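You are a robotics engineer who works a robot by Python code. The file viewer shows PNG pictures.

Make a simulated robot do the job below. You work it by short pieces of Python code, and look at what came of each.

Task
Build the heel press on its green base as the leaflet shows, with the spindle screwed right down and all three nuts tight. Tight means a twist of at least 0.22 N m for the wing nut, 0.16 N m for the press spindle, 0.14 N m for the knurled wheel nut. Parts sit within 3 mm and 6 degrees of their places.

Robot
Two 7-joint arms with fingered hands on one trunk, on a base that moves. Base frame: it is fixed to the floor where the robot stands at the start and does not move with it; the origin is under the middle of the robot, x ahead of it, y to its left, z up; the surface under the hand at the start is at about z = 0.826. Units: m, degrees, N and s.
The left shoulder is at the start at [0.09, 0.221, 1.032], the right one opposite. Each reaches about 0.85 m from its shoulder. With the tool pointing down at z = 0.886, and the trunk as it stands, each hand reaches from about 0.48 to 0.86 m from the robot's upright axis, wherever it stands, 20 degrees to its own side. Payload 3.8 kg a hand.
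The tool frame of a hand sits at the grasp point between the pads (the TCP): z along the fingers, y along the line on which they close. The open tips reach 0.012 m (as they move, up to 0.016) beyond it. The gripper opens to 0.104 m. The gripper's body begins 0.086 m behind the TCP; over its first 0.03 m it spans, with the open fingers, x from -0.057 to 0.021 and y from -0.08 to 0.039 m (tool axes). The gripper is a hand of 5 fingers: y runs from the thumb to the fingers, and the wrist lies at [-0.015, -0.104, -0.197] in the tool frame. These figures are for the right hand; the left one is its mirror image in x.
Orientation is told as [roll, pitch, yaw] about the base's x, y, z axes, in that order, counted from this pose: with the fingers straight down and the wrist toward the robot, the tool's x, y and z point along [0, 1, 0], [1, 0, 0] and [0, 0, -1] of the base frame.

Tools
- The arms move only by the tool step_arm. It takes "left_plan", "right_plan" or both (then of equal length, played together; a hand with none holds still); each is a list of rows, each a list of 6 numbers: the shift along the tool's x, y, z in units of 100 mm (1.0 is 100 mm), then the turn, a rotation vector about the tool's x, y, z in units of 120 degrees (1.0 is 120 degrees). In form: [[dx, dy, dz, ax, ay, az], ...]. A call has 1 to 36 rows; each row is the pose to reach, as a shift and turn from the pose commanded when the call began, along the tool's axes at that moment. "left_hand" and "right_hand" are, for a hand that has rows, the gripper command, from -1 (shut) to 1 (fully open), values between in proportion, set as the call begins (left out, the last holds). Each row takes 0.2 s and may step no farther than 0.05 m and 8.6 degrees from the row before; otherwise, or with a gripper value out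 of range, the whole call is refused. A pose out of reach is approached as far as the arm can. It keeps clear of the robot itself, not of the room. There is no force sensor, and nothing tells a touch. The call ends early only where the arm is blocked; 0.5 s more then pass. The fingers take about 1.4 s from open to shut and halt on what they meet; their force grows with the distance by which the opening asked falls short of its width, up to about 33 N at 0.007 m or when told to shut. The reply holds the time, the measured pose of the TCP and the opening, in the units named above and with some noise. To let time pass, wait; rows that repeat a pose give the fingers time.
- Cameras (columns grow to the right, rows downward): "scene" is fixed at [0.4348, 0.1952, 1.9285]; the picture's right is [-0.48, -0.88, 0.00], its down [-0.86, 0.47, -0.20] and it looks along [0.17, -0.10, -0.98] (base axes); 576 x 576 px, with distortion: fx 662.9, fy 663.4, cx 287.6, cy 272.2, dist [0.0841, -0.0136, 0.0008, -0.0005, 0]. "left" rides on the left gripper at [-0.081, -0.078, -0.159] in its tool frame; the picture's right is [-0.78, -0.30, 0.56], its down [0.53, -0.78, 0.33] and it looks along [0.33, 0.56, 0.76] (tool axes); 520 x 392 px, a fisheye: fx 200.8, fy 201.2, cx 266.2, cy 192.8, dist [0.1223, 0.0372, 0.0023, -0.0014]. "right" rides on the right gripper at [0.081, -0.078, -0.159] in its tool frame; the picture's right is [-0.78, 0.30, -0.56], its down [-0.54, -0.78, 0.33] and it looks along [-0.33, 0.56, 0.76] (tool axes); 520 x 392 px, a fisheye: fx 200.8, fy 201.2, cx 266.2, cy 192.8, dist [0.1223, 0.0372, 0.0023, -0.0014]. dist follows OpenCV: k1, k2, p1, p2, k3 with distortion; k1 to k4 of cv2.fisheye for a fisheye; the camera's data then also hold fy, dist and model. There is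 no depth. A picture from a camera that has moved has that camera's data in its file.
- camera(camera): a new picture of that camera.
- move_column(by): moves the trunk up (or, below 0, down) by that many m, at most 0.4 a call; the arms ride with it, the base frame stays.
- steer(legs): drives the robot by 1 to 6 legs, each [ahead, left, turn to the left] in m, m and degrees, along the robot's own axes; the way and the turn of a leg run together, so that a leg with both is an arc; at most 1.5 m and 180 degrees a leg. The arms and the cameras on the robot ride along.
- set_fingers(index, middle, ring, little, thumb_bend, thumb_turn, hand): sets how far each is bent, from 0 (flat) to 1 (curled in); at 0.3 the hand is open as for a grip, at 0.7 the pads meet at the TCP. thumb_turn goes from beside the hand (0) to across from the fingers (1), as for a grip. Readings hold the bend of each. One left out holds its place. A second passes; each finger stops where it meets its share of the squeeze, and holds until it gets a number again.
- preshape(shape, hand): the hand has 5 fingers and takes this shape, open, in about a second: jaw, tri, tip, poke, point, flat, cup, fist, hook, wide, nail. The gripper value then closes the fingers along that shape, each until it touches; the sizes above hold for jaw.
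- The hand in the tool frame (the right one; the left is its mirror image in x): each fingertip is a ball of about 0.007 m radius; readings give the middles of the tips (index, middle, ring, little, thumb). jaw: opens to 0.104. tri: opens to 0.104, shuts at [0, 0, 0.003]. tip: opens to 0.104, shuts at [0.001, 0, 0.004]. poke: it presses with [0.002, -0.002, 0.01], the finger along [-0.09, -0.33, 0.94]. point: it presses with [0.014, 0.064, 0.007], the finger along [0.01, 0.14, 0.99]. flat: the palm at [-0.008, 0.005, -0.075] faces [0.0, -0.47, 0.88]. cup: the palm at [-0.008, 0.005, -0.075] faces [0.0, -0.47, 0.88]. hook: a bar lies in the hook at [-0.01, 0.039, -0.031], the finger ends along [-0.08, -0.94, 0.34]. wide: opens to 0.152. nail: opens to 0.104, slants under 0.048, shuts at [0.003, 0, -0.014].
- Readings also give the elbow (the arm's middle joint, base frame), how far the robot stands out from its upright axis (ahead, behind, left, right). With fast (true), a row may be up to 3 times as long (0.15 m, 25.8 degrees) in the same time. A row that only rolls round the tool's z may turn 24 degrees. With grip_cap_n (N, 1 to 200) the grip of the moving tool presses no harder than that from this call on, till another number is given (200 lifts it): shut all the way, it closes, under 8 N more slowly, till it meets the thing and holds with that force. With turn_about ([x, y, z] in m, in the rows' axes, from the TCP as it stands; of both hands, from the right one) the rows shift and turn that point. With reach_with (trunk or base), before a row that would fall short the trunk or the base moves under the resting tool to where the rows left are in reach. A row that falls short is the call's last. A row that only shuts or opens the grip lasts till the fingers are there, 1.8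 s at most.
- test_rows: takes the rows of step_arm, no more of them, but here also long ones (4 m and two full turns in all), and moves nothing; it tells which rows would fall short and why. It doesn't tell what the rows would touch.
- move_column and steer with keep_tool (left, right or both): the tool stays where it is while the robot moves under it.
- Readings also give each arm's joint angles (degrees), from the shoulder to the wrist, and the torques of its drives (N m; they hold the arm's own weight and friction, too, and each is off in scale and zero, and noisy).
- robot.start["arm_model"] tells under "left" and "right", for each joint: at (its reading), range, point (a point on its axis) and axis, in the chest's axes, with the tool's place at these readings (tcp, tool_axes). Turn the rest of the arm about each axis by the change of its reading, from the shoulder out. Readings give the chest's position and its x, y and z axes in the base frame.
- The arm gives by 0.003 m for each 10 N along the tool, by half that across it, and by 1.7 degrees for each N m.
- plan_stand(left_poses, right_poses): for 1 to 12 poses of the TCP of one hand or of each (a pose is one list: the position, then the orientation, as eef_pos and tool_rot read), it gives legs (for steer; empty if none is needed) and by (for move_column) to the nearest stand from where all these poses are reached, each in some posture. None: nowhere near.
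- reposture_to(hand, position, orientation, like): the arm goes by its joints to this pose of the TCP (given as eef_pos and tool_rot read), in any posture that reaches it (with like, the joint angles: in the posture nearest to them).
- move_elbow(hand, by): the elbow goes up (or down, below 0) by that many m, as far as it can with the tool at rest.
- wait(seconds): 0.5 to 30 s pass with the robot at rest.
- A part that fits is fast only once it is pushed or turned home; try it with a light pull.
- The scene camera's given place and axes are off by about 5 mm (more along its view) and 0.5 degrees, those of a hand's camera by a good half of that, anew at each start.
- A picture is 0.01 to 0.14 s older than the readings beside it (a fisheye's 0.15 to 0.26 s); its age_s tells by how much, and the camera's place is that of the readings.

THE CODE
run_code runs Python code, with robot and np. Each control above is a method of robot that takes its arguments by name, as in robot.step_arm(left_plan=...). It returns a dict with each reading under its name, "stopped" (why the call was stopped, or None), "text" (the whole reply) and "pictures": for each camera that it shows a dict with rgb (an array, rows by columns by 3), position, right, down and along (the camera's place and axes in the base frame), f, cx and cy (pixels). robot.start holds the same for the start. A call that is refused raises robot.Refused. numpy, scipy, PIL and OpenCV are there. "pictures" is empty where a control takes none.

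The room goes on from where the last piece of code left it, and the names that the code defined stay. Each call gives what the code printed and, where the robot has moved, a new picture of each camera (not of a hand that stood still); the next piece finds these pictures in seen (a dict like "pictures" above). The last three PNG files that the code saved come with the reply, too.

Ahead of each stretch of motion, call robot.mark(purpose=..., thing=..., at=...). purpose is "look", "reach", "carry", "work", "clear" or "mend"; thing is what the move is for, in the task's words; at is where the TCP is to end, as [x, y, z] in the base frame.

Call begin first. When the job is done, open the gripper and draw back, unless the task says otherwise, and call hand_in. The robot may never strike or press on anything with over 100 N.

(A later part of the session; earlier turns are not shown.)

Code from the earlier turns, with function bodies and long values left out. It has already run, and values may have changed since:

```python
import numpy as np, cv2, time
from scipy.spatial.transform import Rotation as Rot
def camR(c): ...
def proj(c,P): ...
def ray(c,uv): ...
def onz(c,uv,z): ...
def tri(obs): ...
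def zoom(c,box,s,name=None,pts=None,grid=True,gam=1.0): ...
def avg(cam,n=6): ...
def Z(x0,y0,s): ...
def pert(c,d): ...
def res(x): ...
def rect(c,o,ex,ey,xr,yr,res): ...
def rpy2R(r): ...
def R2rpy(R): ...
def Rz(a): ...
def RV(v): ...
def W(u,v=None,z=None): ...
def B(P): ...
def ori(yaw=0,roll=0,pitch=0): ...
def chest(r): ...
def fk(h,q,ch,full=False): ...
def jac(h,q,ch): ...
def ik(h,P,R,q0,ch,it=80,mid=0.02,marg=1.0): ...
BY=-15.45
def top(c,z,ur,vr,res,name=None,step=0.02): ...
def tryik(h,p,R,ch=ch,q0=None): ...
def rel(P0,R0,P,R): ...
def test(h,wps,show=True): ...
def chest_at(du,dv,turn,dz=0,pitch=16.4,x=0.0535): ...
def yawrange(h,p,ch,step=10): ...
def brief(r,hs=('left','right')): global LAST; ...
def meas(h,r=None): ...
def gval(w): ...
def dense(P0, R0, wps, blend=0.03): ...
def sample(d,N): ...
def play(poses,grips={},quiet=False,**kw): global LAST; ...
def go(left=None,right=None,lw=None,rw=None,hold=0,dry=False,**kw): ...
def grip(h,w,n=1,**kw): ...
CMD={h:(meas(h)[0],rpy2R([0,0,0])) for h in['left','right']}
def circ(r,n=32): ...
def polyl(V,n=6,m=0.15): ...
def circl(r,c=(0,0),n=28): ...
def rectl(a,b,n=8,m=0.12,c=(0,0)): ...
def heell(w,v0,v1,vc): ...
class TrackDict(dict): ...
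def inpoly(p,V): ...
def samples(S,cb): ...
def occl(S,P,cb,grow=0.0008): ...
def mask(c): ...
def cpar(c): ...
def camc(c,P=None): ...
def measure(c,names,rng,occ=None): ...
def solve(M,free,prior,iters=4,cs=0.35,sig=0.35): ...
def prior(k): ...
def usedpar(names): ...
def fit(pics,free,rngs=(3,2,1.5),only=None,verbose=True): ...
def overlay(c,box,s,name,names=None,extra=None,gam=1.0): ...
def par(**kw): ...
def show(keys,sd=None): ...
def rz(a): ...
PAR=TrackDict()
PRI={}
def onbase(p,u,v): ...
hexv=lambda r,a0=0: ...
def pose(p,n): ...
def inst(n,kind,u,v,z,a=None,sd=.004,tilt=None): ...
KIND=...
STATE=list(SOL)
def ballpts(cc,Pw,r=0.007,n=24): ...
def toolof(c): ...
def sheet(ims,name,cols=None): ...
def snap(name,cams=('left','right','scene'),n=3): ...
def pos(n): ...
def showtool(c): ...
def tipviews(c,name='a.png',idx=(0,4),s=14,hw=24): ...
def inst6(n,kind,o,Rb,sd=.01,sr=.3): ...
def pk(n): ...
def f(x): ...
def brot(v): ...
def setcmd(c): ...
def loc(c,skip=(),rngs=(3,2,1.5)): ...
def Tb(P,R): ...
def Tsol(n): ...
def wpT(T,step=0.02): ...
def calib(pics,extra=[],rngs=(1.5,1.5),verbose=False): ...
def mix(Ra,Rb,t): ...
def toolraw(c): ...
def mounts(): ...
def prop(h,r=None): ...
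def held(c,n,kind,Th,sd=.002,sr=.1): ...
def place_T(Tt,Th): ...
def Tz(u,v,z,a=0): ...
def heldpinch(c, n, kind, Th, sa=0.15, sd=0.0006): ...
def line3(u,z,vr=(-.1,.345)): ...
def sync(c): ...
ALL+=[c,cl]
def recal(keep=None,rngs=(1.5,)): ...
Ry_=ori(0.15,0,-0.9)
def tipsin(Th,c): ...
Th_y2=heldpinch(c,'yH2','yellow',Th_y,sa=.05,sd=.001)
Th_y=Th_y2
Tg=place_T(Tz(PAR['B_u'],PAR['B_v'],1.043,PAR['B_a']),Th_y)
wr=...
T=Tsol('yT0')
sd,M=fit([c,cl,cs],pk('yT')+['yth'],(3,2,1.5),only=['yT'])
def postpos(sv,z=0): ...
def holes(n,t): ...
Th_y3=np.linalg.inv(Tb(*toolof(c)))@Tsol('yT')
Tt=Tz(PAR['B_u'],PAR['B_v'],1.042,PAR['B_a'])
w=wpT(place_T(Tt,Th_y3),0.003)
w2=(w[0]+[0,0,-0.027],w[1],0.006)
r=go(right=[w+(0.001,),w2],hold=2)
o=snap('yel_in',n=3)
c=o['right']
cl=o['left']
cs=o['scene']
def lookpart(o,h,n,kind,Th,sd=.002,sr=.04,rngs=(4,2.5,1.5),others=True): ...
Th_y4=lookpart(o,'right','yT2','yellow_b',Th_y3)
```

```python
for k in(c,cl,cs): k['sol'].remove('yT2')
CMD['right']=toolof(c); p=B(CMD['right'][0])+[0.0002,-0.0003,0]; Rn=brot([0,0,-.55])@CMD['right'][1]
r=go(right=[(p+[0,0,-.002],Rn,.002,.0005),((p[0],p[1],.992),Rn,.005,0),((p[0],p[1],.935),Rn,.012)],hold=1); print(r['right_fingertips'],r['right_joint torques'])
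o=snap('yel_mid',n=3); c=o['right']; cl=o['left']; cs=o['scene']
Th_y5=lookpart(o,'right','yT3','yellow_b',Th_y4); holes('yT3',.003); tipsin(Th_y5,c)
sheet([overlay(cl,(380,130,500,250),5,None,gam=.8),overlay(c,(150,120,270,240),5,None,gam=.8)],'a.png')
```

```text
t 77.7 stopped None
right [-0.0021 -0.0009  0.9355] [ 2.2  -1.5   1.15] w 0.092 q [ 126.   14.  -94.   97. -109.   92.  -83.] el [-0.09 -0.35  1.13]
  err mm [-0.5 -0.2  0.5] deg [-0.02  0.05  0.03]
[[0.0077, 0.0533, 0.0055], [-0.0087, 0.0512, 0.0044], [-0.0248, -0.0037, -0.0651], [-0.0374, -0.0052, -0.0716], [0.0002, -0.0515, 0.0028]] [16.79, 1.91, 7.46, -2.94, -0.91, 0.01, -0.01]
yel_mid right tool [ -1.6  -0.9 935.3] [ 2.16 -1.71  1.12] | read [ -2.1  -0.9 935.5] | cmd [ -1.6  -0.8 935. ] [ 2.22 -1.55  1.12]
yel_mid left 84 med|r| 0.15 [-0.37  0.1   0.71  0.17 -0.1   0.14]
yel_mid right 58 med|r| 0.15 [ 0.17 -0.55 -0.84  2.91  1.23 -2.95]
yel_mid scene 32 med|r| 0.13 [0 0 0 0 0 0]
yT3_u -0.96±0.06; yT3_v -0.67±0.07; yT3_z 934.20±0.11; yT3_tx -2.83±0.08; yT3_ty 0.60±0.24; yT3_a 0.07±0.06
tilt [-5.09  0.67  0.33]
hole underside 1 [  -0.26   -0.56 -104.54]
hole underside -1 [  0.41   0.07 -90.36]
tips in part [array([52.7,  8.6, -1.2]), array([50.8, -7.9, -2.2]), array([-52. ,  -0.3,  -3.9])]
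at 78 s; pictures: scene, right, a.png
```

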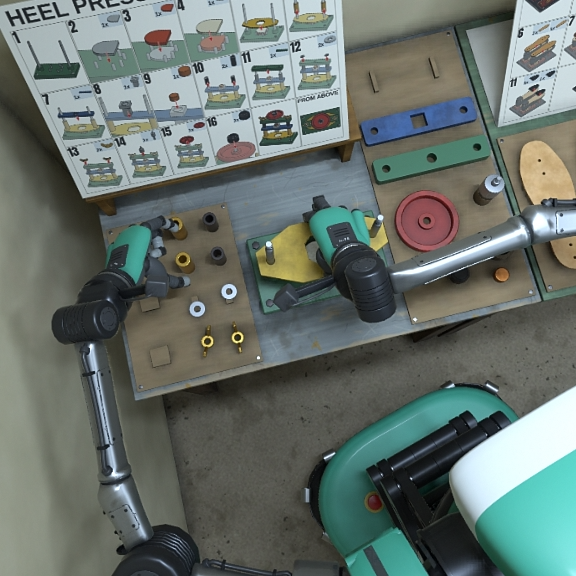

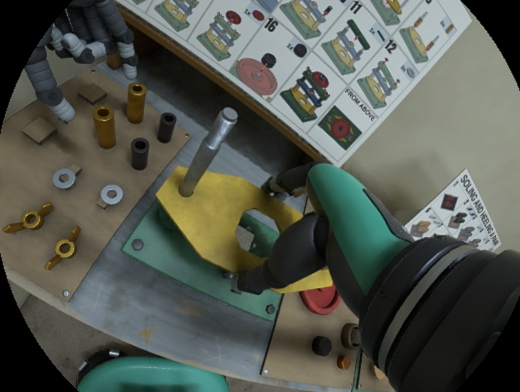

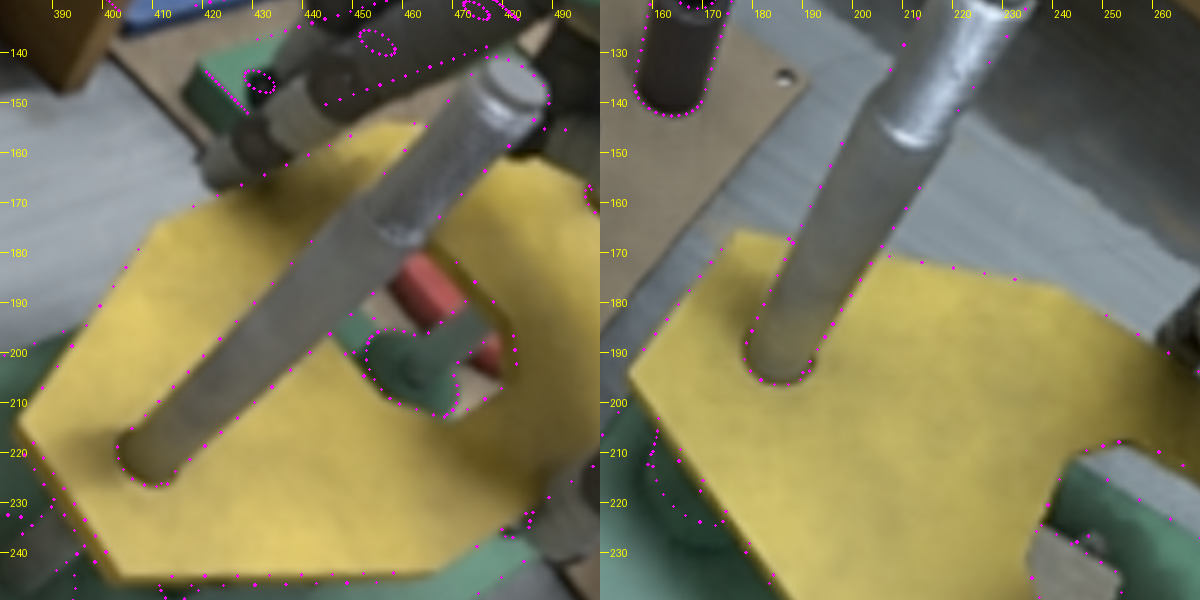

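```python
for k in(c,cl,cs): k['sol'].remove('yT3')
CMD['right']=toolof(c); p=B(CMD['right'][0])+[0,0.0002,0]; Rn=brot([-1.0,0,-.15])@CMD['right'][1]
r=go(right=[((p[0],p[1],.885),Rn,.012,0),((p[0],p[1],.868),Rn,.005)],hold=1); print(r['right_fingertips'],r['right_joint torques'])
o=snap('yel_dn',n=3); c=o['right']; cl=o['left']; cs=o['scene']
Tn=np.linalg.inv(Tb(*toolraw(c)))@Tz(PAR['B_u'],PAR['B_v'],.867,PAR['B_a'])
Th_y6=lookpart(o,'right','yT4','yellow_b',Tn); holes('yT4',.006); tipsin(Th_y6,c)
sheet([overlay(cl,(350,160,480,280),5,None,gam=.8),overlay(c,(150,120,270,240),5,None,gam=.8)],'a.png')
```

```text
t 79.5 stopped None
right [-0.0012 -0.0012  0.8674] [ 1.2  -1.7   1.25] w 0.0921 q [ 121.   13.  -99.   99. -115.   88.  -78.] el [-0.09 -0.35  1.1 ]
  err mm [ 0.5 -0.5 -0.6] deg [ 0.04 -0.01  0.25]
[[0.0077, 0.0533, 0.0055], [-0.0087, 0.0512, 0.0044], [-0.0248, -0.0037, -0.0651], [-0.0374, -0.0052, -0.0716], [0.0002, -0.0515, 0.0028]] [17.36, 2.46, 7.32, -1.91, -0.83, 0.23, -0.07]
yel_dn right tool [ -2.    0.2 869.8] [ 1.15 -1.91  1.19] | read [ -1.2  -1.2 867.4] | cmd [ -1.6  -0.7 868. ] [ 1.16 -1.69  1.  ]
yel_dn left 90 med|r| 0.19 [-0.29 -0.04  0.83  0.08 -0.17  0.26]
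yel_dn right 69 med|r| 0.11 [ 0.3  -2.18 -2.32  3.5   1.04  0.13]
yel_dn scene 35 med|r| 0.16 [0 0 0 0 0 0]
yT4_u -1.53±0.07; yT4_v 0.05±0.07; yT4_z 869.20±0.14; yT4_tx -1.47±0.10; yT4_ty 0.67±0.26; yT4_a 0.08±0.07
tilt [-1.45  0.48  0.29]
hole underside 1 [  -0.76    0.56 -167.48]
hole underside -1 [  -0.27    0.61 -163.44]
tips in part [array([52.9,  8.9, -2.3]), array([51. , -7.6, -2.1]), array([-51.8,  -0.3,  -4.4])]
at 80 s; pictures: scene, right, a.png
```

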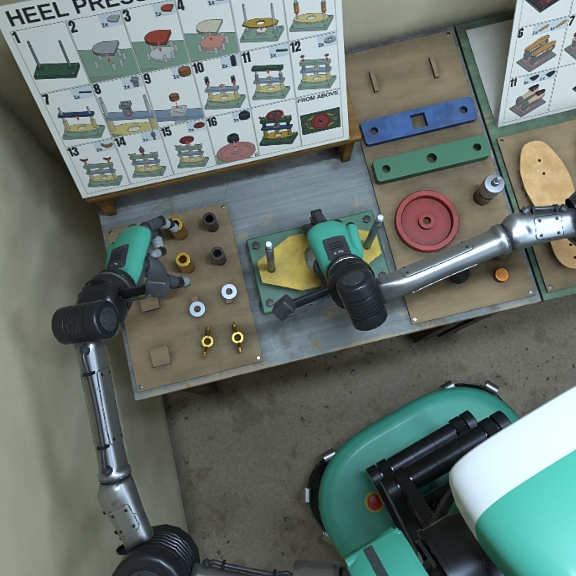

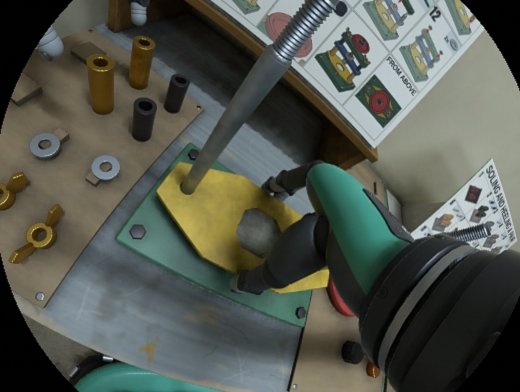

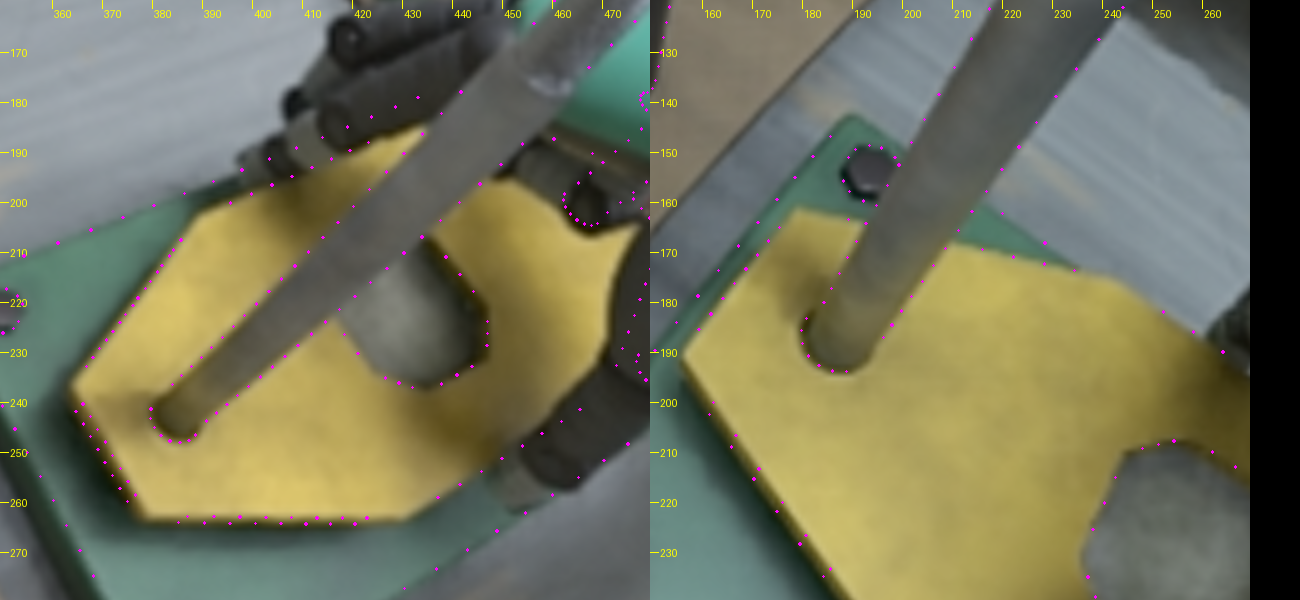

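```python
for k in(c,cl,cs): k['sol'].remove('yT4')
CMD['right']=(CMD['right'][0],CMD['right'][1])
robot.mark(purpose='clear',thing='yellow plate',at=list(W(-.08,-.22,1.0)))
r=grip('right',0.104,n=2,quiet=True)
p=B(CMD['right'][0]); Rw=ori(38,0,-20)
wr=[((p[0],p[1],.90),ori(),.03,.012),((-0.125,p[1],.915),ori(0,0,-5),.045,.04),((-0.125,-.15,.97),mix(ori(),Rw,.7),.045,.05),((-0.085,-.22,1.0),Rw,.04)]
ps=go(right=wr,dry=True)
r=go(right=wr)
robot.mark(purpose='reach',thing='brass sleeve',at=list(W(pos('br2'))))
r=robot.preshape(shape='tri',hand='left'); brief(r,['left']); print(r['left_fingertips'])
inst('yelP','yellow',PAR['B_u'],PAR['B_v'],.867,a=PAR['B_a'],sd=.002); STATE.append('yelP')
o=snap('yel_done',n=4); c=o['right']; cl=o['left']; cs=o['scene']; loc(c,['yelP']); loc(cl,['yelP'])
sd,M=fit([c,cl,cs],pk('yelP'),(2,1.5),only=['yelP']); show(pk('yelP'),sd)
```

```text
11 rows; right hand would fall short: row 8, 9, 10, 11 (row 8: joint 4 at its end (1 is at the shoulder); short by 0.032 m and 6.0 degrees; the last pose is in reach with the trunk moved by -0.1 m; with reach_with the robot looks for a place from which the rows are in reach)
right fingertips at the last pose, as now bent (base frame): [[0.531, -0.127, 1.017], [0.538, -0.142, 1.016], [0.468, -0.189, 1.05], [0.469, -0.201, 1.055], [0.43, -0.177, 0.978]]
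t 84.0 stopped None
right [-0.1215 -0.1202  0.9604] [  1.6  -11.8   21.45] w 0.1034 q [ 136.   42.  -89.  144. -110.   89.  -82.] el [-0.12 -0.5   1.15]
  err mm [-36.5  99.8 -39.6] deg [ -2.74   7.91 -16.08]
t 84.9 stopped None
left [0.0425 0.2142 0.9231] [-30.1    0.    -0.25] w 0.0939 q [ 96.  58. -66.  79. 106. -64.  10.] el [-0.38  0.31  1.01]
[[-0.0085, 0.0586, 0.0028], [0.0097, 0.0538, 0.0044], [0.0249, -0.0059, -0.0549], [0.036, -0.0079, -0.0618], [-0.0013, -0.0589, 0.0026]]
yel_done right 621 med|r| 0.22 [-0.23 -0.95  1.18  1.29  1.33 -2.34]
yel_done right tool [-122.6 -120.3  960.9] [  1.57 -12.03  21.35] | read [-122.5 -120.8  960.5] | cmd [ -85. -220. 1000.] [  0. -20.  38.]
yel_done left 748 med|r| 0.15 [-0.22 -0.06  0.69  0.16 -0.24  0.23]
yel_done left tool [ 43.8 214.8 923. ] [-30.06  -0.04  -0.21] | read [ 42.5 214.2 923.1] | cmd [ 43.5 215.4 922.6] [-30.1   -0.03  -0.23]
yel_done right 100 med|r| 0.09 [-0.23 -0.95  1.18  1.29  1.33 -2.34]
yel_done left 84 med|r| 0.12 [-0.22 -0.06  0.69  0.16 -0.24  0.23]
yel_done scene 100 med|r| 0.16 [0 0 0 0 0 0]
yelP_u -1.90±0.06; yelP_v -0.44±0.07; yelP_z 867.21±0.09; yelP_a 0.10±0.06
at 92 s; pictures: scene, right, left
```

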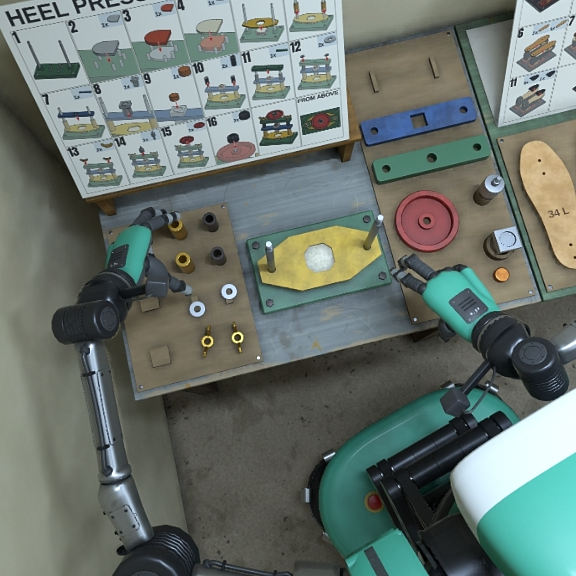

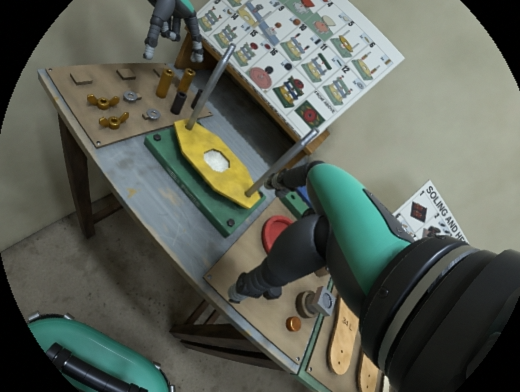

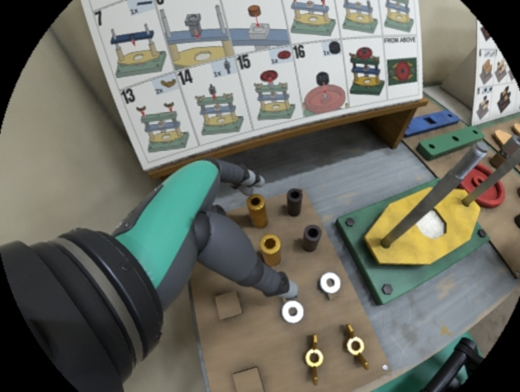

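```python
_go=go
def go(left=None,right=None,check=True,**kw):
    if check and not kw.get('dry'):
        ds={h:dense(*CMD[h],w) for h,w in(('left',left),('right',right)) if w}
        N=max(1,int(np.ceil(max(d[3][-1] for d in ds.values())-1e-6))); ps={h:sample(d,N) for h,d in ds.items()}
        idx=np.unique(np.linspace(0,N-1,min(N,36)).round().astype(int))
        tx=robot.test_rows(**{h+'_plan':[rel(*CMD[h],*p[i]) for i in idx] for h,p in ps.items()})['text']
        if 'every row is in reach' not in tx: raise RuntimeError(tx)
    return _go(left=left,right=right,**kw)
CMD['right']=toolof(c); ALL+=[c,cl]; sync(cl)
Rs=ori(0,-30); g=pos('br2')+[0.0008,0.0017,-0.0105]
r=go(left=[(g+[0,0,.03],Rs,.005,0),(g,Rs,.01)],lw=0.037); print(r['left_fingertips'],r['left_joint torques'])
r=grip('left',0.0,n=5,grip_cap_n=8); print(r['left_fingertips'],r['left_joint torques'])
o=snap('br2_g',n=4); c=o['left']; cr=o['right']; cs=o['scene']
def inhand(o,h,src,n,kind,sd=.0015,sr=.04,rngs=(3,2,1.5)):
    for k in o.values(): k['sol']=[x for x in k['sol'] if x!=src]
    c=o[h]; fit([c],cpar(c)[1],(3,2,1.5),verbose=False)
    return lookpart(o,h,n,kind,np.linalg.inv(Tb(*toolof(c)))@Tsol(src),sd,sr,rngs)
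def axis(n,L):
    T=Tsol(n); a=T[:3,3]; b=(T@[0,0,-L,1])[:3]; print('top',np.round(a*1000,2),'bottom',np.round(b*1000,2),'tilt(u,v of top)',np.round(np.degrees(T[:2,2]),2)); return a,b
Th_b=inhand(o,'left','br2','b2G','brass'); axis('b2G',.06); tipsin(Th_b,c)
def crop(k,P,hw,s,names=None,gam=.8):
    uv=proj(camc(k),W(P)).round().astype(int); return overlay(k,(uv[0]-hw,uv[1]-hw,uv[0]+hw,uv[1]+hw),s,None,names,gam=gam)
P_=pos('br2')-[0,0,.02]; sheet([crop(c,P_,45,6,['b2G']),crop(cr,P_,27,10,['b2G']),crop(cs,P_,27,10,['b2G'])],'a.png')
```

```text
t 96.0 stopped None
left [0.0457 0.2162 0.8739] [-30.1   -0.1    0.15] w 0.036 q [ 91.  59. -67.  79. 106. -59.   7.] el [-0.39  0.31  1.  ]
  err mm [ 1.6  0.1 -0.5] deg [-0.1  -0.1   0.15]
[[-0.0075, 0.0252, 0.0043], [0.0096, 0.0253, 0.0047], [0.0253, -0.0064, -0.0563], [0.036, -0.0079, -0.0618], [0.0001, -0.0251, 0.0036]] [12.47, 0.94, 7.98, 1.36, 0.33, 0.69, -0.05]
t 98.1 stopped None
left [0.0456 0.2163 0.8741] [-30.1    0.     0.25] w 0.0156 q [ 91.  59. -67.  79. 106. -59.   7.] el [-0.39  0.31  1.  ]
  err mm [ 1.4  0.2 -0.3] deg [-0.1  -0.    0.25]
[[-0.009, 0.011, 0.0038], [0.0091, 0.0112, 0.0032], [0.0244, -0.0068, -0.0612], [0.0355, -0.0084, -0.0669], [-0.0003, -0.0213, 0.0019]] [12.48, 1.31, 7.84, 1.24, 0.41, 0.55, -0.12]
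br2_g left tool [ 45.3 217.2 874.5] [-30.03  -0.01   0.23] | read [ 45.6 216.3 874.1] | cmd [ 44.1 216.1 874.4] [-30.   0.  -0.]
br2_g left 10 med|r| 0.29 [-1.26  0.85  0.58  0.56 -0.66  1.12]
br2_g right 59 med|r| 0.18 [-0.28 -1.06  1.16  1.28  1.42 -2.37]
br2_g scene 25 med|r| 0.20 [0 0 0 0 0 0]
b2G_u 41.43±0.24; b2G_v 213.88±0.15; b2G_z 884.47±0.29; b2G_tx 0.66±0.36; b2G_ty -0.61±0.47; b2G_a -0.00±2.29
top [ 41.43 213.88 884.47] bottom [ 42.07 214.58 824.48] tilt(u,v of top) [-0.61 -0.66]
tips in part [array([14.8, -6.4, -8.9]), array([ 14.9,   9.5, -17.6]), array([-17.5,   1.9, -11.3])]
at 98 s; pictures: scene, left, a.png
```

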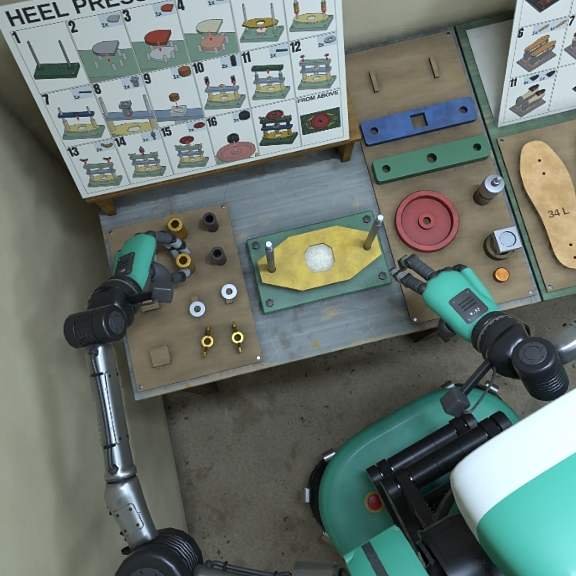

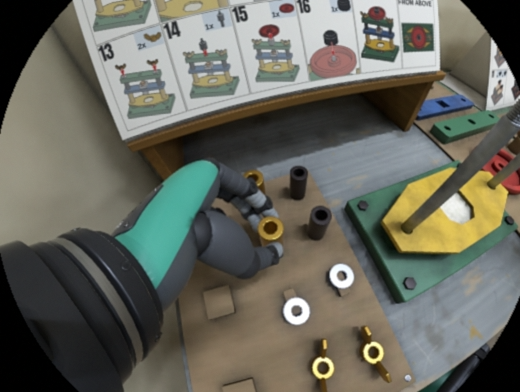

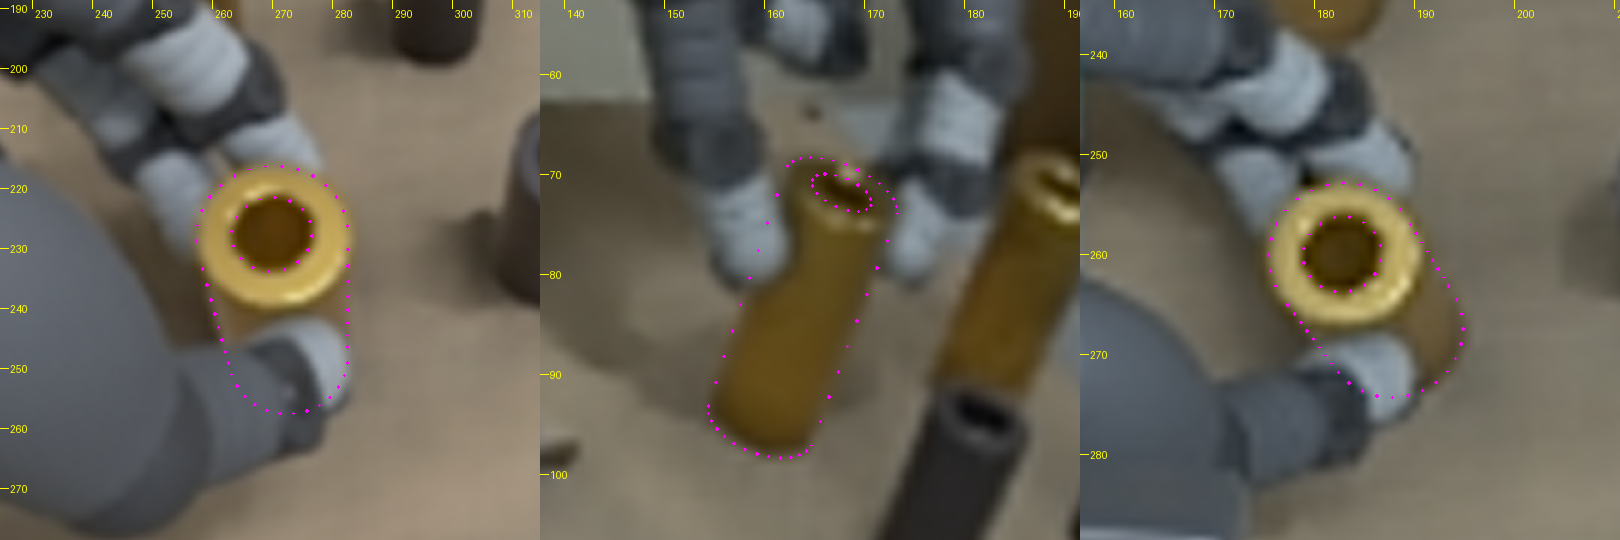

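```python
src=open('lib5.py').read(); i=src.index('def mask(c):'); j=src.index('def cpar(c)')
exec(src[i:j].replace("(17 if i<4 else 33)*(1-t)+(10 if i<4 else 12)*t","(15 if i<4 else 30)*(1-t)+(5 if i<4 else 8)*t").replace("(235,160),(252,200),(252,240),(250,280)","(232,160),(244,200),(248,240),(250,280)"))
def cleanup(o,n):
    for k in o.values(): k['sol']=[x for x in k['sol'] if x!=n]
cleanup(o,'b2G'); STATE.remove('br2'); CMD['left']=toolof(c)
def upright(Th,Rtool):
    # turn the tool as little as needed so that the part's axis stands upright
    a=Rz(-BY)@Rtool@Th[:3,2]; ax=np.cross(a,[0,0,1.]); return brot(np.degrees(ax/np.linalg.norm(ax)*np.arcsin(np.linalg.norm(ax))))@Rtool
def toolfor(Th,R,plocal,target): return np.asarray(target)-Rz(-BY)@R@(Th@np.r_[plocal,1])[:3]
Rn=upright(Th_b,CMD['left'][1]); t=toolfor(Th_b,Rn,[0,0,-.06],postpos(1,PAR['zT']+.007)); p=B(CMD['left'][0])
robot.mark(purpose='carry',thing='brass sleeve',at=list(W(t-[0,0,.168])))
r=go(left=[(p+[-.002,0,.03],CMD['left'][1],.015,.01),((0.025,.2,1.0),Rn,.04,.05),(t+[0,.03,.018],Rn,.04,.025),(t,Rn,.012)],hold=3); print(r['left_fingertips'])
o=snap('br2_top',n=4); c=o['left']; cr=o['right']; cs=o['scene']
Th_b2=lookpart(o,'left','b2T','brass',Th_b,sd=.002,sr=.05); a_,b_=axis('b2T',.06); print('off',(b_-postpos(1,PAR['zT']))*1000); tipsin(Th_b2,c)
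P_=b_+[0,0,.02]; sheet([crop(c,P_,45,6,['b2T','thrL']),crop(cr,P_,45,6,['b2T','thrL']),crop(cs,P_,27,10,['b2T','thrL'])],'a.png')
```

```text
t 101.2 stopped None
left [0.0016 0.0809 1.0842] [-30.7    0.6    0.35] w 0.0155 q [115.  53. -64.  93. 102. -76.  40.] el [-0.36  0.3   1.07]
  err mm [-0.9 -1.6 -1.4] deg [-0.01 -0.    0.13]
[[-0.009, 0.011, 0.0038], [0.0094, 0.0094, 0.0046], [0.0251, -0.0055, -0.065], [0.0361, -0.0044, -0.0698], [-0.0003, -0.0213, 0.0019]]
br2_top left tool [   1.8   82.4 1084.9] [-30.65   0.74   0.4 ] | read [   1.6   80.9 1084.2] | cmd [   2.5   82.6 1085.6] [-30.69   0.6    0.22]
br2_top left 21 med|r| 0.24 [ 0.13 -0.15  0.09 -1.38  0.12  0.46]
br2_top right 29 med|r| 0.10 [-0.36 -0.95  1.24  1.36  1.48 -2.48]
br2_top scene 1 med|r| 0.00 [0 0 0 0 0 0]
b2T_u -1.88±0.16; b2T_v 78.75±0.13; b2T_z 1094.76±0.14; b2T_tx -1.58±0.39; b2T_ty -1.12±0.52; b2T_a -0.01±2.86
top [  -1.88   78.75 1094.76] bottom [  -0.85   77.13 1034.79] tilt(u,v of top) [-0.98  1.54]
off [ 0.3865 -2.1831  6.1345]
tips in part [array([14.6, -5.8, -9.1]), array([ 12.6,   9.9, -18.7]), array([-17.8,   2.6, -10.7])]
at 101 s; pictures: scene, left, a.png
```

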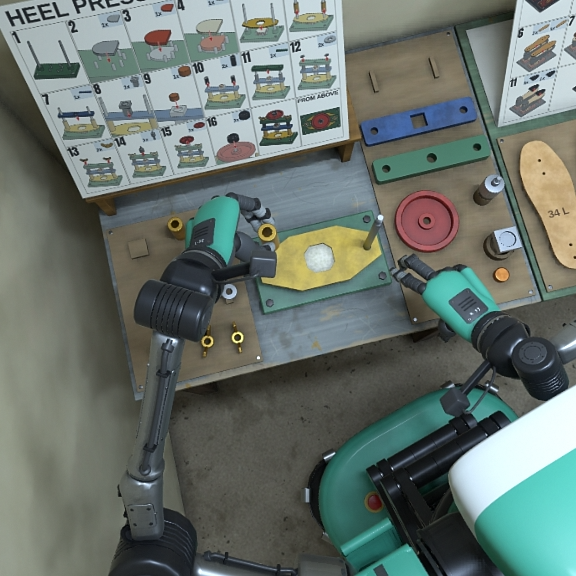

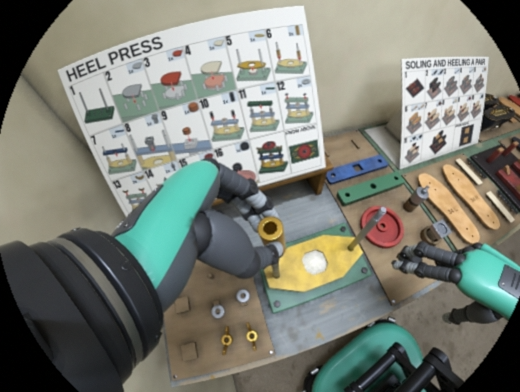

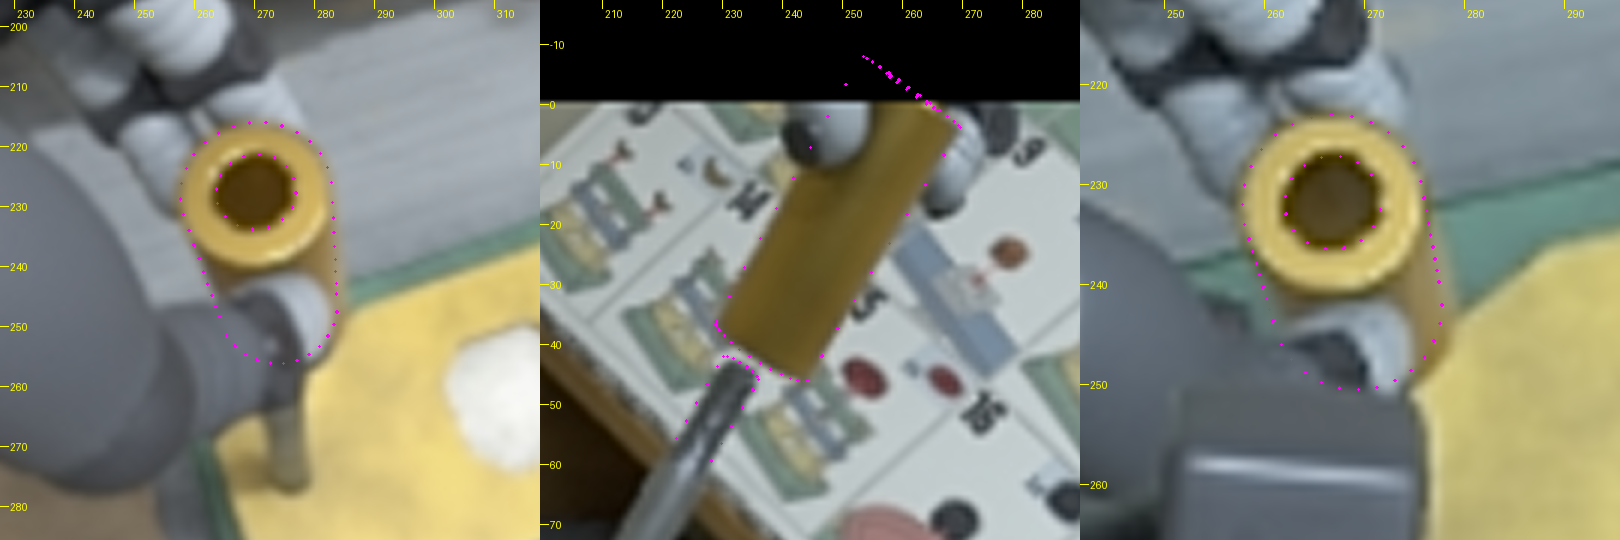

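```python
def openmask(k,P,r_px):
    m=mask(k).copy(); uv=proj(camc(k),W(P)); yy,xx=np.mgrid[:m.shape[0],:m.shape[1]]; m[np.hypot(xx-uv[0],yy-uv[1])<r_px]=False; m[:3]=1;m[-3:]=1;m[:,:3]=1;m[:,-3:]=1; k['mask']=m
openmask(cs,a_,22); cs['mask'][247:,:275]=True; cs['mask'][238:,:263]=True
openmask(c,a_,15)
PAR['b2T_tx']-=0.025; PRI['b2T_tx']=(PAR['b2T_tx'],.05)
sd,M=fit([c,cr,cs],pk('b2T'),(2,1.5,1.2),only=['b2T']); a_,b_=axis('b2T',.06); print('off',(b_-postpos(1,PAR['zT']))*1000); show(pk('b2T'),sd)
sheet([crop(c,P_,30,9,['b2T','thrL']),crop(cr,P_,30,9,['b2T','thrL']),crop(cs,P_,22,12,['b2T','thrL'])],'a.png')
```

```text
br2_top left 39 med|r| 0.35 [ 0.13 -0.15  0.09 -1.38  0.12  0.46]
br2_top right 27 med|r| 0.10 [-0.36 -0.95  1.24  1.36  1.48 -2.48]
br2_top scene 44 med|r| 0.32 [0 0 0 0 0 0]
top [  -1.99   78.87 1094.97] bottom [  -2.78   75.57 1035.06] tilt(u,v of top) [0.75 3.15]
off [-1.5396 -3.7443  6.4012]
b2T_u -1.99±0.12; b2T_v 78.87±0.09; b2T_z 1094.97±0.16; b2T_tx -3.19±0.22; b2T_ty 0.62±0.31; b2T_a -0.01±2.86
at 101 s; pictures: a.png
```

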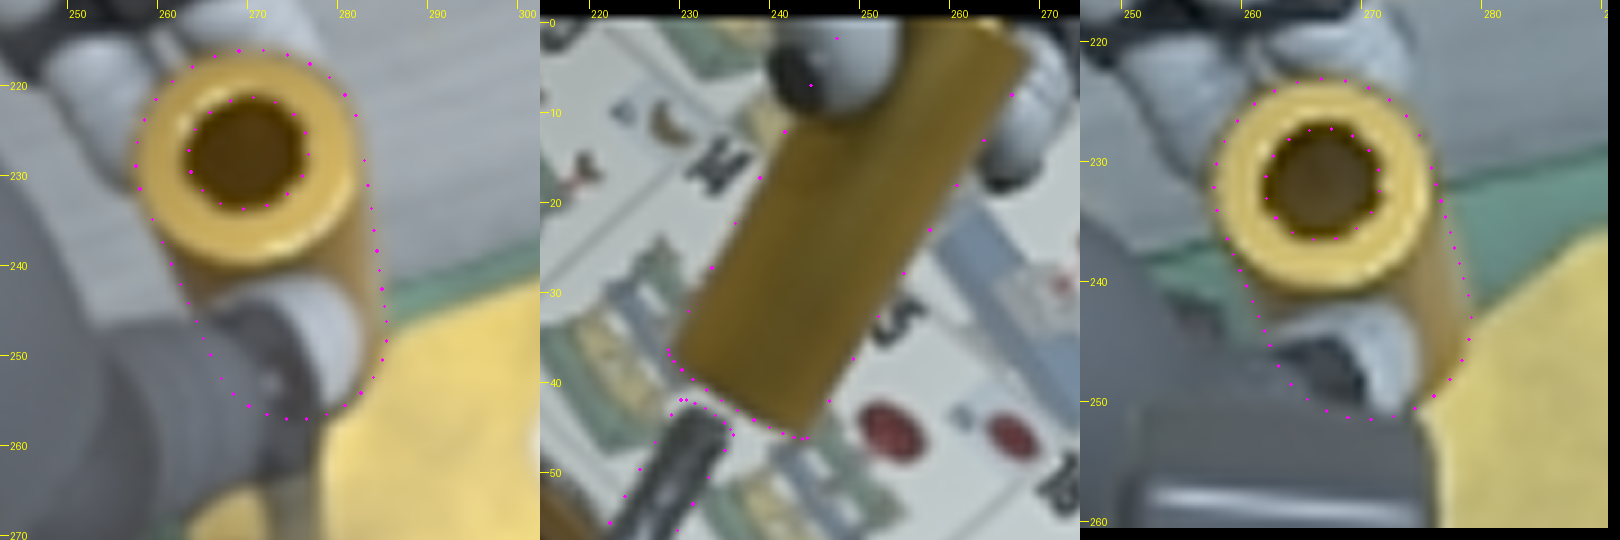

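```python
CMD['left']=toolof(c); Th_b2=np.linalg.inv(Tb(*toolof(c)))@Tsol('b2T'); cleanup(o,'b2T')
Rn=upright(Th_b2,CMD['left'][1]); t=toolfor(Th_b2,Rn,[0,0,-.06],postpos(1,PAR['zT']+.004))
r=go(left=[(t,Rn,.003,.0005),(t-[0,0,.022],Rn,.005)],hold=2); print(r['left_fingertips'],r['left_joint torques'])
o=snap('br2_in',n=4); c=o['left']; cr=o['right']; cs=o['scene']
def lookround(o,h,n,kind,Th,L,sr=.05,sd=.002):
    c=o[h]; held(c,n,kind,Th); top_=Tsol(n)[:3,3]
    if 'scene' in o: openmask(o['scene'],top_,20)
    Th=lookpart(o,h,n,kind,Th,sd=sd,sr=sr,rngs=(3,2,1.5,1.2)); a_,b_=axis(n,L); tipsin(Th,c); return Th,a_,b_
Th_b3,a_,b_=lookround(o,'left','b2T2','brass',Th_b2,.06); print('off',(b_-postpos(1,PAR['zT']))*1000,(a_-postpos(1,PAR['zT']))*1000)
P_=b_+[0,0,.02]; sheet([crop(c,P_,30,8,['b2T2','thrL']),crop(cr,P_,40,6,['b2T2','thrL']),crop(cs,P_,24,10,['b2T2','thrL'])],'a.png')
```

```text
t 102.9 stopped None
left [0.0033 0.0826 1.0614] [-27.6   -0.2    0.45] w 0.0149 q [113.  54. -65.  97.  99. -74.  40.] el [-0.36  0.3   1.06]
  err mm [ 0.6 -0.8  0.5] deg [-0.09 -0.17  0.03]
[[-0.009, 0.011, 0.0038], [0.0094, 0.0094, 0.0046], [0.0251, -0.0055, -0.065], [0.0361, -0.0044, -0.0698], [-0.0003, -0.0213, 0.0019]] [12.25, -2.23, 8.4, -1.04, 0.03, 0.96, -0.06]
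br2_in left tool [   2.9   83.5 1061.7] [-27.51  -0.05   0.45] | read [   3.3   82.6 1061.4] | cmd [   2.6   83.4 1060.9] [-27.51  -0.04   0.42]
br2_in left 24 med|r| 0.21 [ 0.93  0.73  0.91 -1.37  0.08  1.25]
br2_in right 58 med|r| 0.22 [-0.28 -0.97  1.32  1.11  1.22 -2.47]
br2_in scene 57 med|r| 0.32 [0 0 0 0 0 0]
b2T2_u -0.92±0.12; b2T2_v 80.10±0.10; b2T2_z 1071.30±0.11; b2T2_tx -2.49±0.20; b2T2_ty 0.71±0.26; b2T2_a -0.01±2.86
top [  -0.92   80.1  1071.3 ] bottom [  -1.64   77.5  1011.36] tilt(u,v of top) [0.69 2.49]
tips in part [array([15. , -5.9, -8.9]), array([ 13.4,  10.4, -17.4]), array([-17.4,   2.6, -11.3])]
off [ -0.406   -1.8183 -17.2968] [ 0.3216  0.7857 42.6422]
at 103 s; pictures: scene, left, a.png
```

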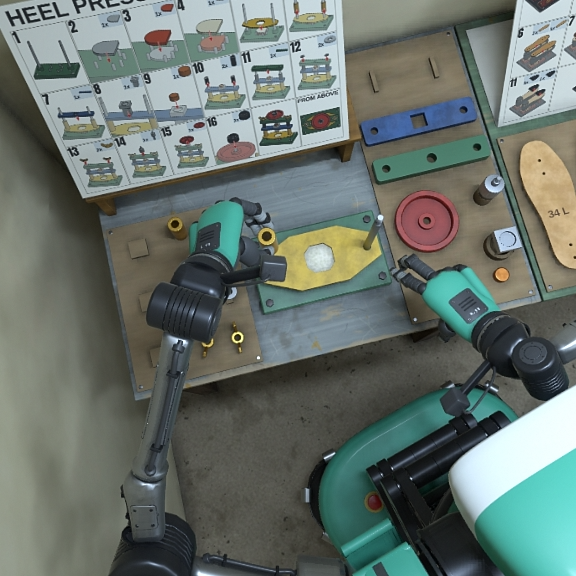

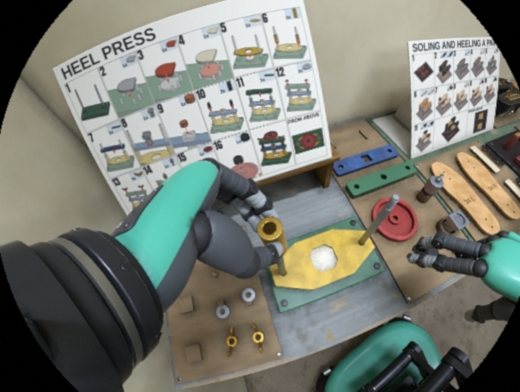

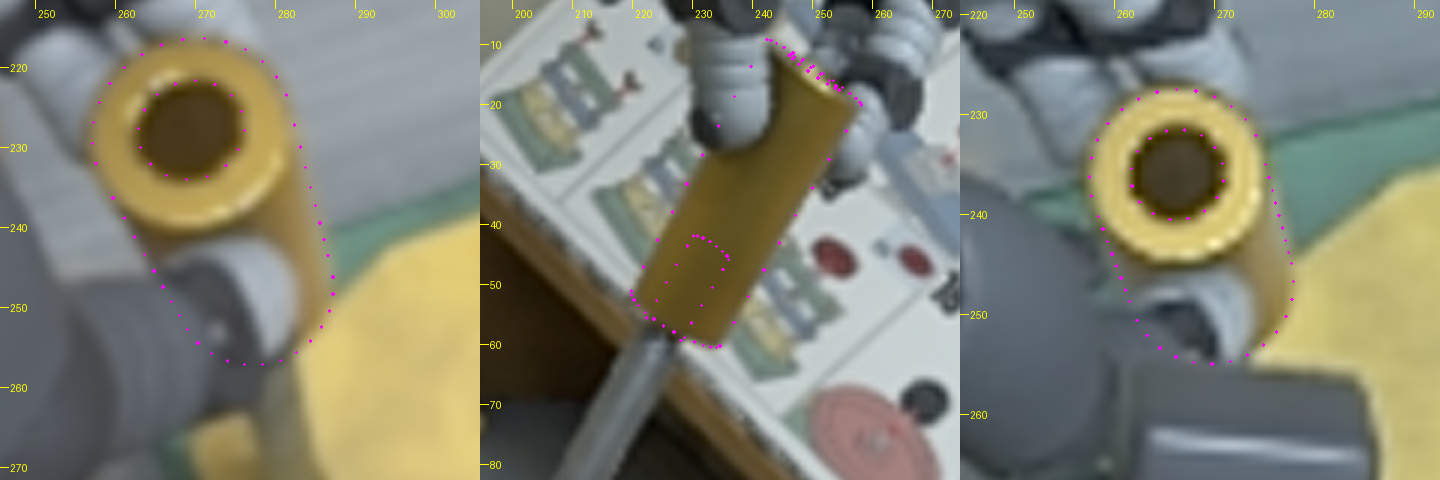

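```python
CMD['left']=toolof(c); cleanup(o,'b2T2'); R1=CMD['left'][1]
gp=np.array([0,0,-.012]) # the grip point on the sleeve's axis
p1=toolfor(Th_b3,R1,gp,postpos(1,1.045)+[0,.0004,0]); R2=brot([-3.5,0,0])@R1; p2=toolfor(Th_b3,R2,gp,postpos(1,0.985))
r=go(left=[(p1,R1,.004,0),(p2,R2,.012)],hold=2); print(r['left_fingertips'],r['left_joint torques'])
o=snap('br2_mid',n=3); c=o['left']; cr=o['right']; cs=o['scene']
Tn=np.linalg.inv(Tb(*toolraw(c)))@Tz(*postpos(1,0.997))
Th_b4,a_,b_=lookround(o,'left','b2T3','brass',Tn,.06,sr=.01)
P_=a_+[0,0,.01]; sheet([crop(c,P_,60,4,['b2T3','thrL']),crop(cr,P_,60,4,['b2T3','thrL']),crop(cs,P_,30,8,['b2T3','thrL'])],'a.png')
```

```text
t 105.9 stopped None
left [0.0034 0.0834 0.9881] [-31.    -0.1    0.25] w 0.0149 q [102.  60. -66. 103.  98. -64.  39.] el [-0.39  0.31  1.03]
  err mm [ 0.7 -0.   0.9] deg [ 0.01 -0.07 -0.21]
[[-0.009, 0.011, 0.0038], [0.0094, 0.0094, 0.0046], [0.0251, -0.0055, -0.065], [0.0361, -0.0044, -0.0698], [-0.0003, -0.0213, 0.0019]] [12.05, -0.83, 9.18, -0.79, 0.01, 1.17, -0.04]
br2_mid left tool [  2.8  83.4 987.1] [-30.94  -0.13   0.39] | read [  3.4  83.4 988.1] | cmd [  2.7  83.4 987.2] [-31.01  -0.03   0.46]
br2_mid left 21 med|r| 0.20 [ 0.07  0.91  1.74 -2.17 -0.97 -0.73]
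br2_mid right 44 med|r| 0.39 [-0.19 -0.97  1.45  1.08  1.03 -2.47]
br2_mid scene 43 med|r| 0.21 [0 0 0 0 0 0]
b2T3_u -1.28±0.18; b2T3_v 79.70±0.13; b2T3_z 995.93±0.23; b2T3_tx -0.98±0.22; b2T3_ty 0.08±0.29; b2T3_a 0.00±0.57
top [ -1.28  79.7  995.93] bottom [ -1.48  78.73 935.94] tilt(u,v of top) [0.19 0.92]
tips in part [array([15.1, -5.8, -7.5]), array([ 13.5,   9.7, -17.4]), array([-17.2,   2.5, -10.4])]
at 106 s; pictures: scene, left, a.png
```

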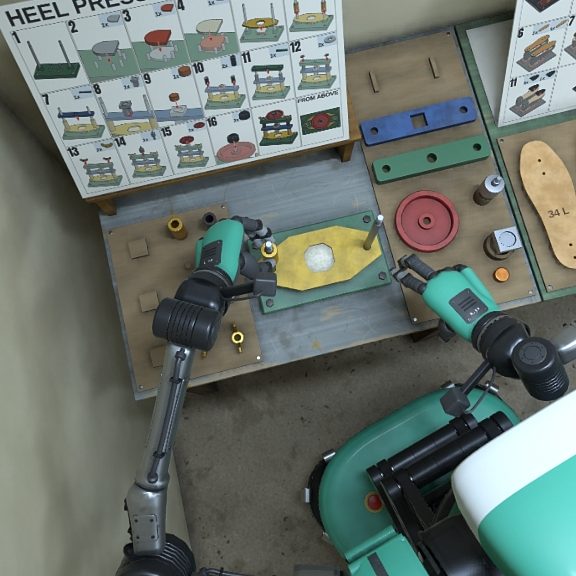

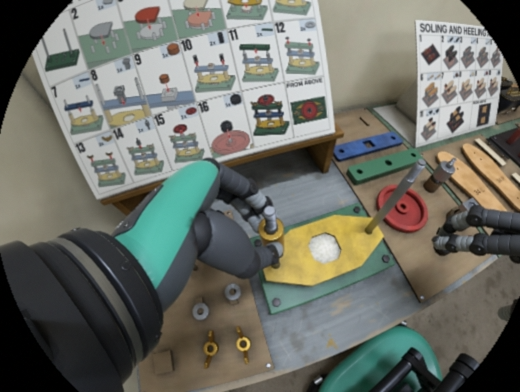

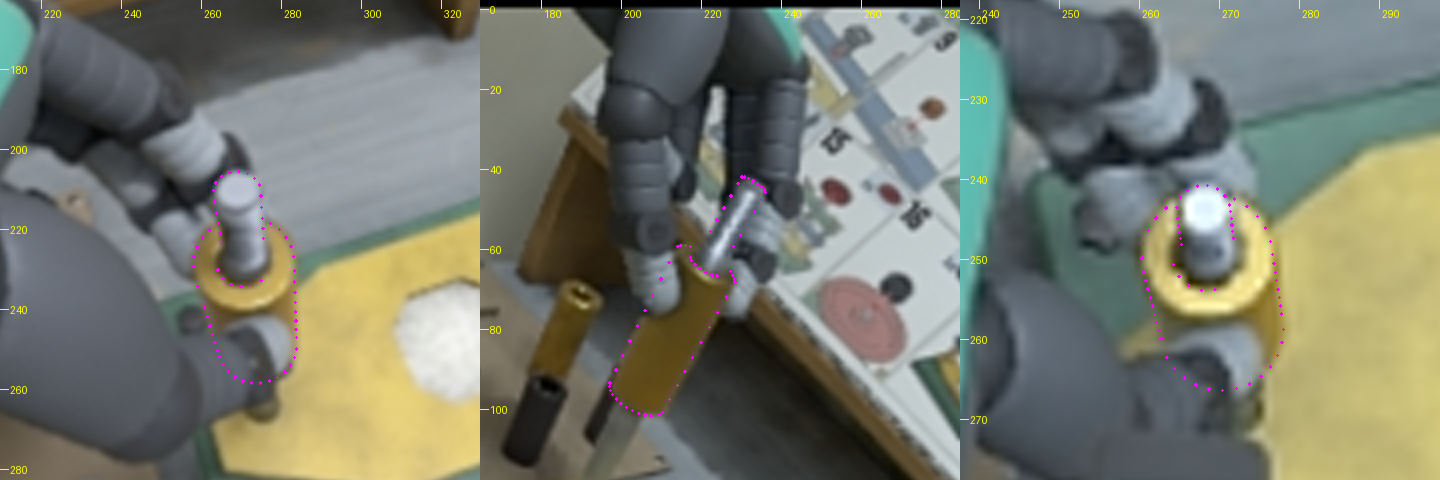

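```python
CMD['left']=toolof(c); cleanup(o,'b2T3'); p=B(CMD['left'][0]); R1=CMD['left'][1]
t=p+[0,-.0003,0.9272-a_[2]]
r=go(left=[(t+[0,0,.01],R1,.015,0),(t,R1,.005)]); print(r['left_joint torques'])
robot.mark(purpose='clear',thing='brass sleeve',at=list(W(0,.14,.93)))
r=grip('left',0.04,n=2,quiet=True)
inst('b2P','brass',*postpos(1,.9272),sd=.001); STATE.append('b2P')
Rs=ori(30,-24); g=pos('br1')+Rz(30)@[0.0035,0.0014,-0.0105]; Rw=ori(30,0,-18)
robot.mark(purpose='reach',thing='second brass sleeve',at=list(W(g)))
wl=[((t[0],.135,.93),R1,.025,.02),((0.07,.20,.925),Rs,.035,.02),(g+[0,0,.028],Rs,.02)]
wr=[((-0.09,-.17,.985),ori(25,0,-14),.03),((-0.02,-.245,1.005),Rw,.03)]
r=go(left=wl,right=wr,hold=2); print(r['left_fingertips'])
o=snap('br1_h',n=3); c=o['left']; cr=o['right']; cs=o['scene']; loc(c,['b2P']); loc(cr,['b2P'])
sd,M=fit([c,cr,cs],pk('b2P'),(2,1.5),only=['b2P']); show(pk('b2P'),sd)
```

```text
t 107.7 stopped None
left [0.0038 0.0824 0.9198] [-31.    -0.2    0.45] w 0.015 q [ 97.  63. -71. 107.  95. -55.  37.] el [-0.4   0.32  1.02]
  err mm [ 1.1 -0.6  1.4] deg [-0.06 -0.08  0.06]
[11.08, -0.02, 8.86, 0.16, 0.01, 1.16, -0.03]
Traceback (most recent call last):
  File "code69", line 12, in <module>
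    r=go(left=wl,right=wr,hold=2); print(r['left_fingertips'])
  File "code64", line 9, in go
    if 'every row is in reach' not in tx: raise RuntimeError(tx)
                                          ^^^^^^^^^^^^^^^^^^^^^^
RuntimeError: right hand would fall short: row 2, 3, 4, 5, 6, 7, 8 (row 2: joint 4 at its end (1 is at the shoulder); short by 0.019 m and 1.0 degrees; another posture of the arm reaches the last pose; with reach_with the robot looks for a place from which the rows are in reach)
left fingertips at the last pose, as now bent (base frame): [[0.811, 0.211, 0.903], [0.807, 0.227, 0.895], [0.764, 0.256, 0.943], [0.76, 0.268, 0.944], [0.756, 0.206, 0.9]]
right fingertips at the last pose, as now bent (base frame): [[0.591, -0.176, 1.021], [0.596, -0.193, 1.02], [0.521, -0.228, 1.057], [0.522, -0.241, 1.062], [0.483, -0.213, 0.985]]
at 109 s; pictures: scene, left
```

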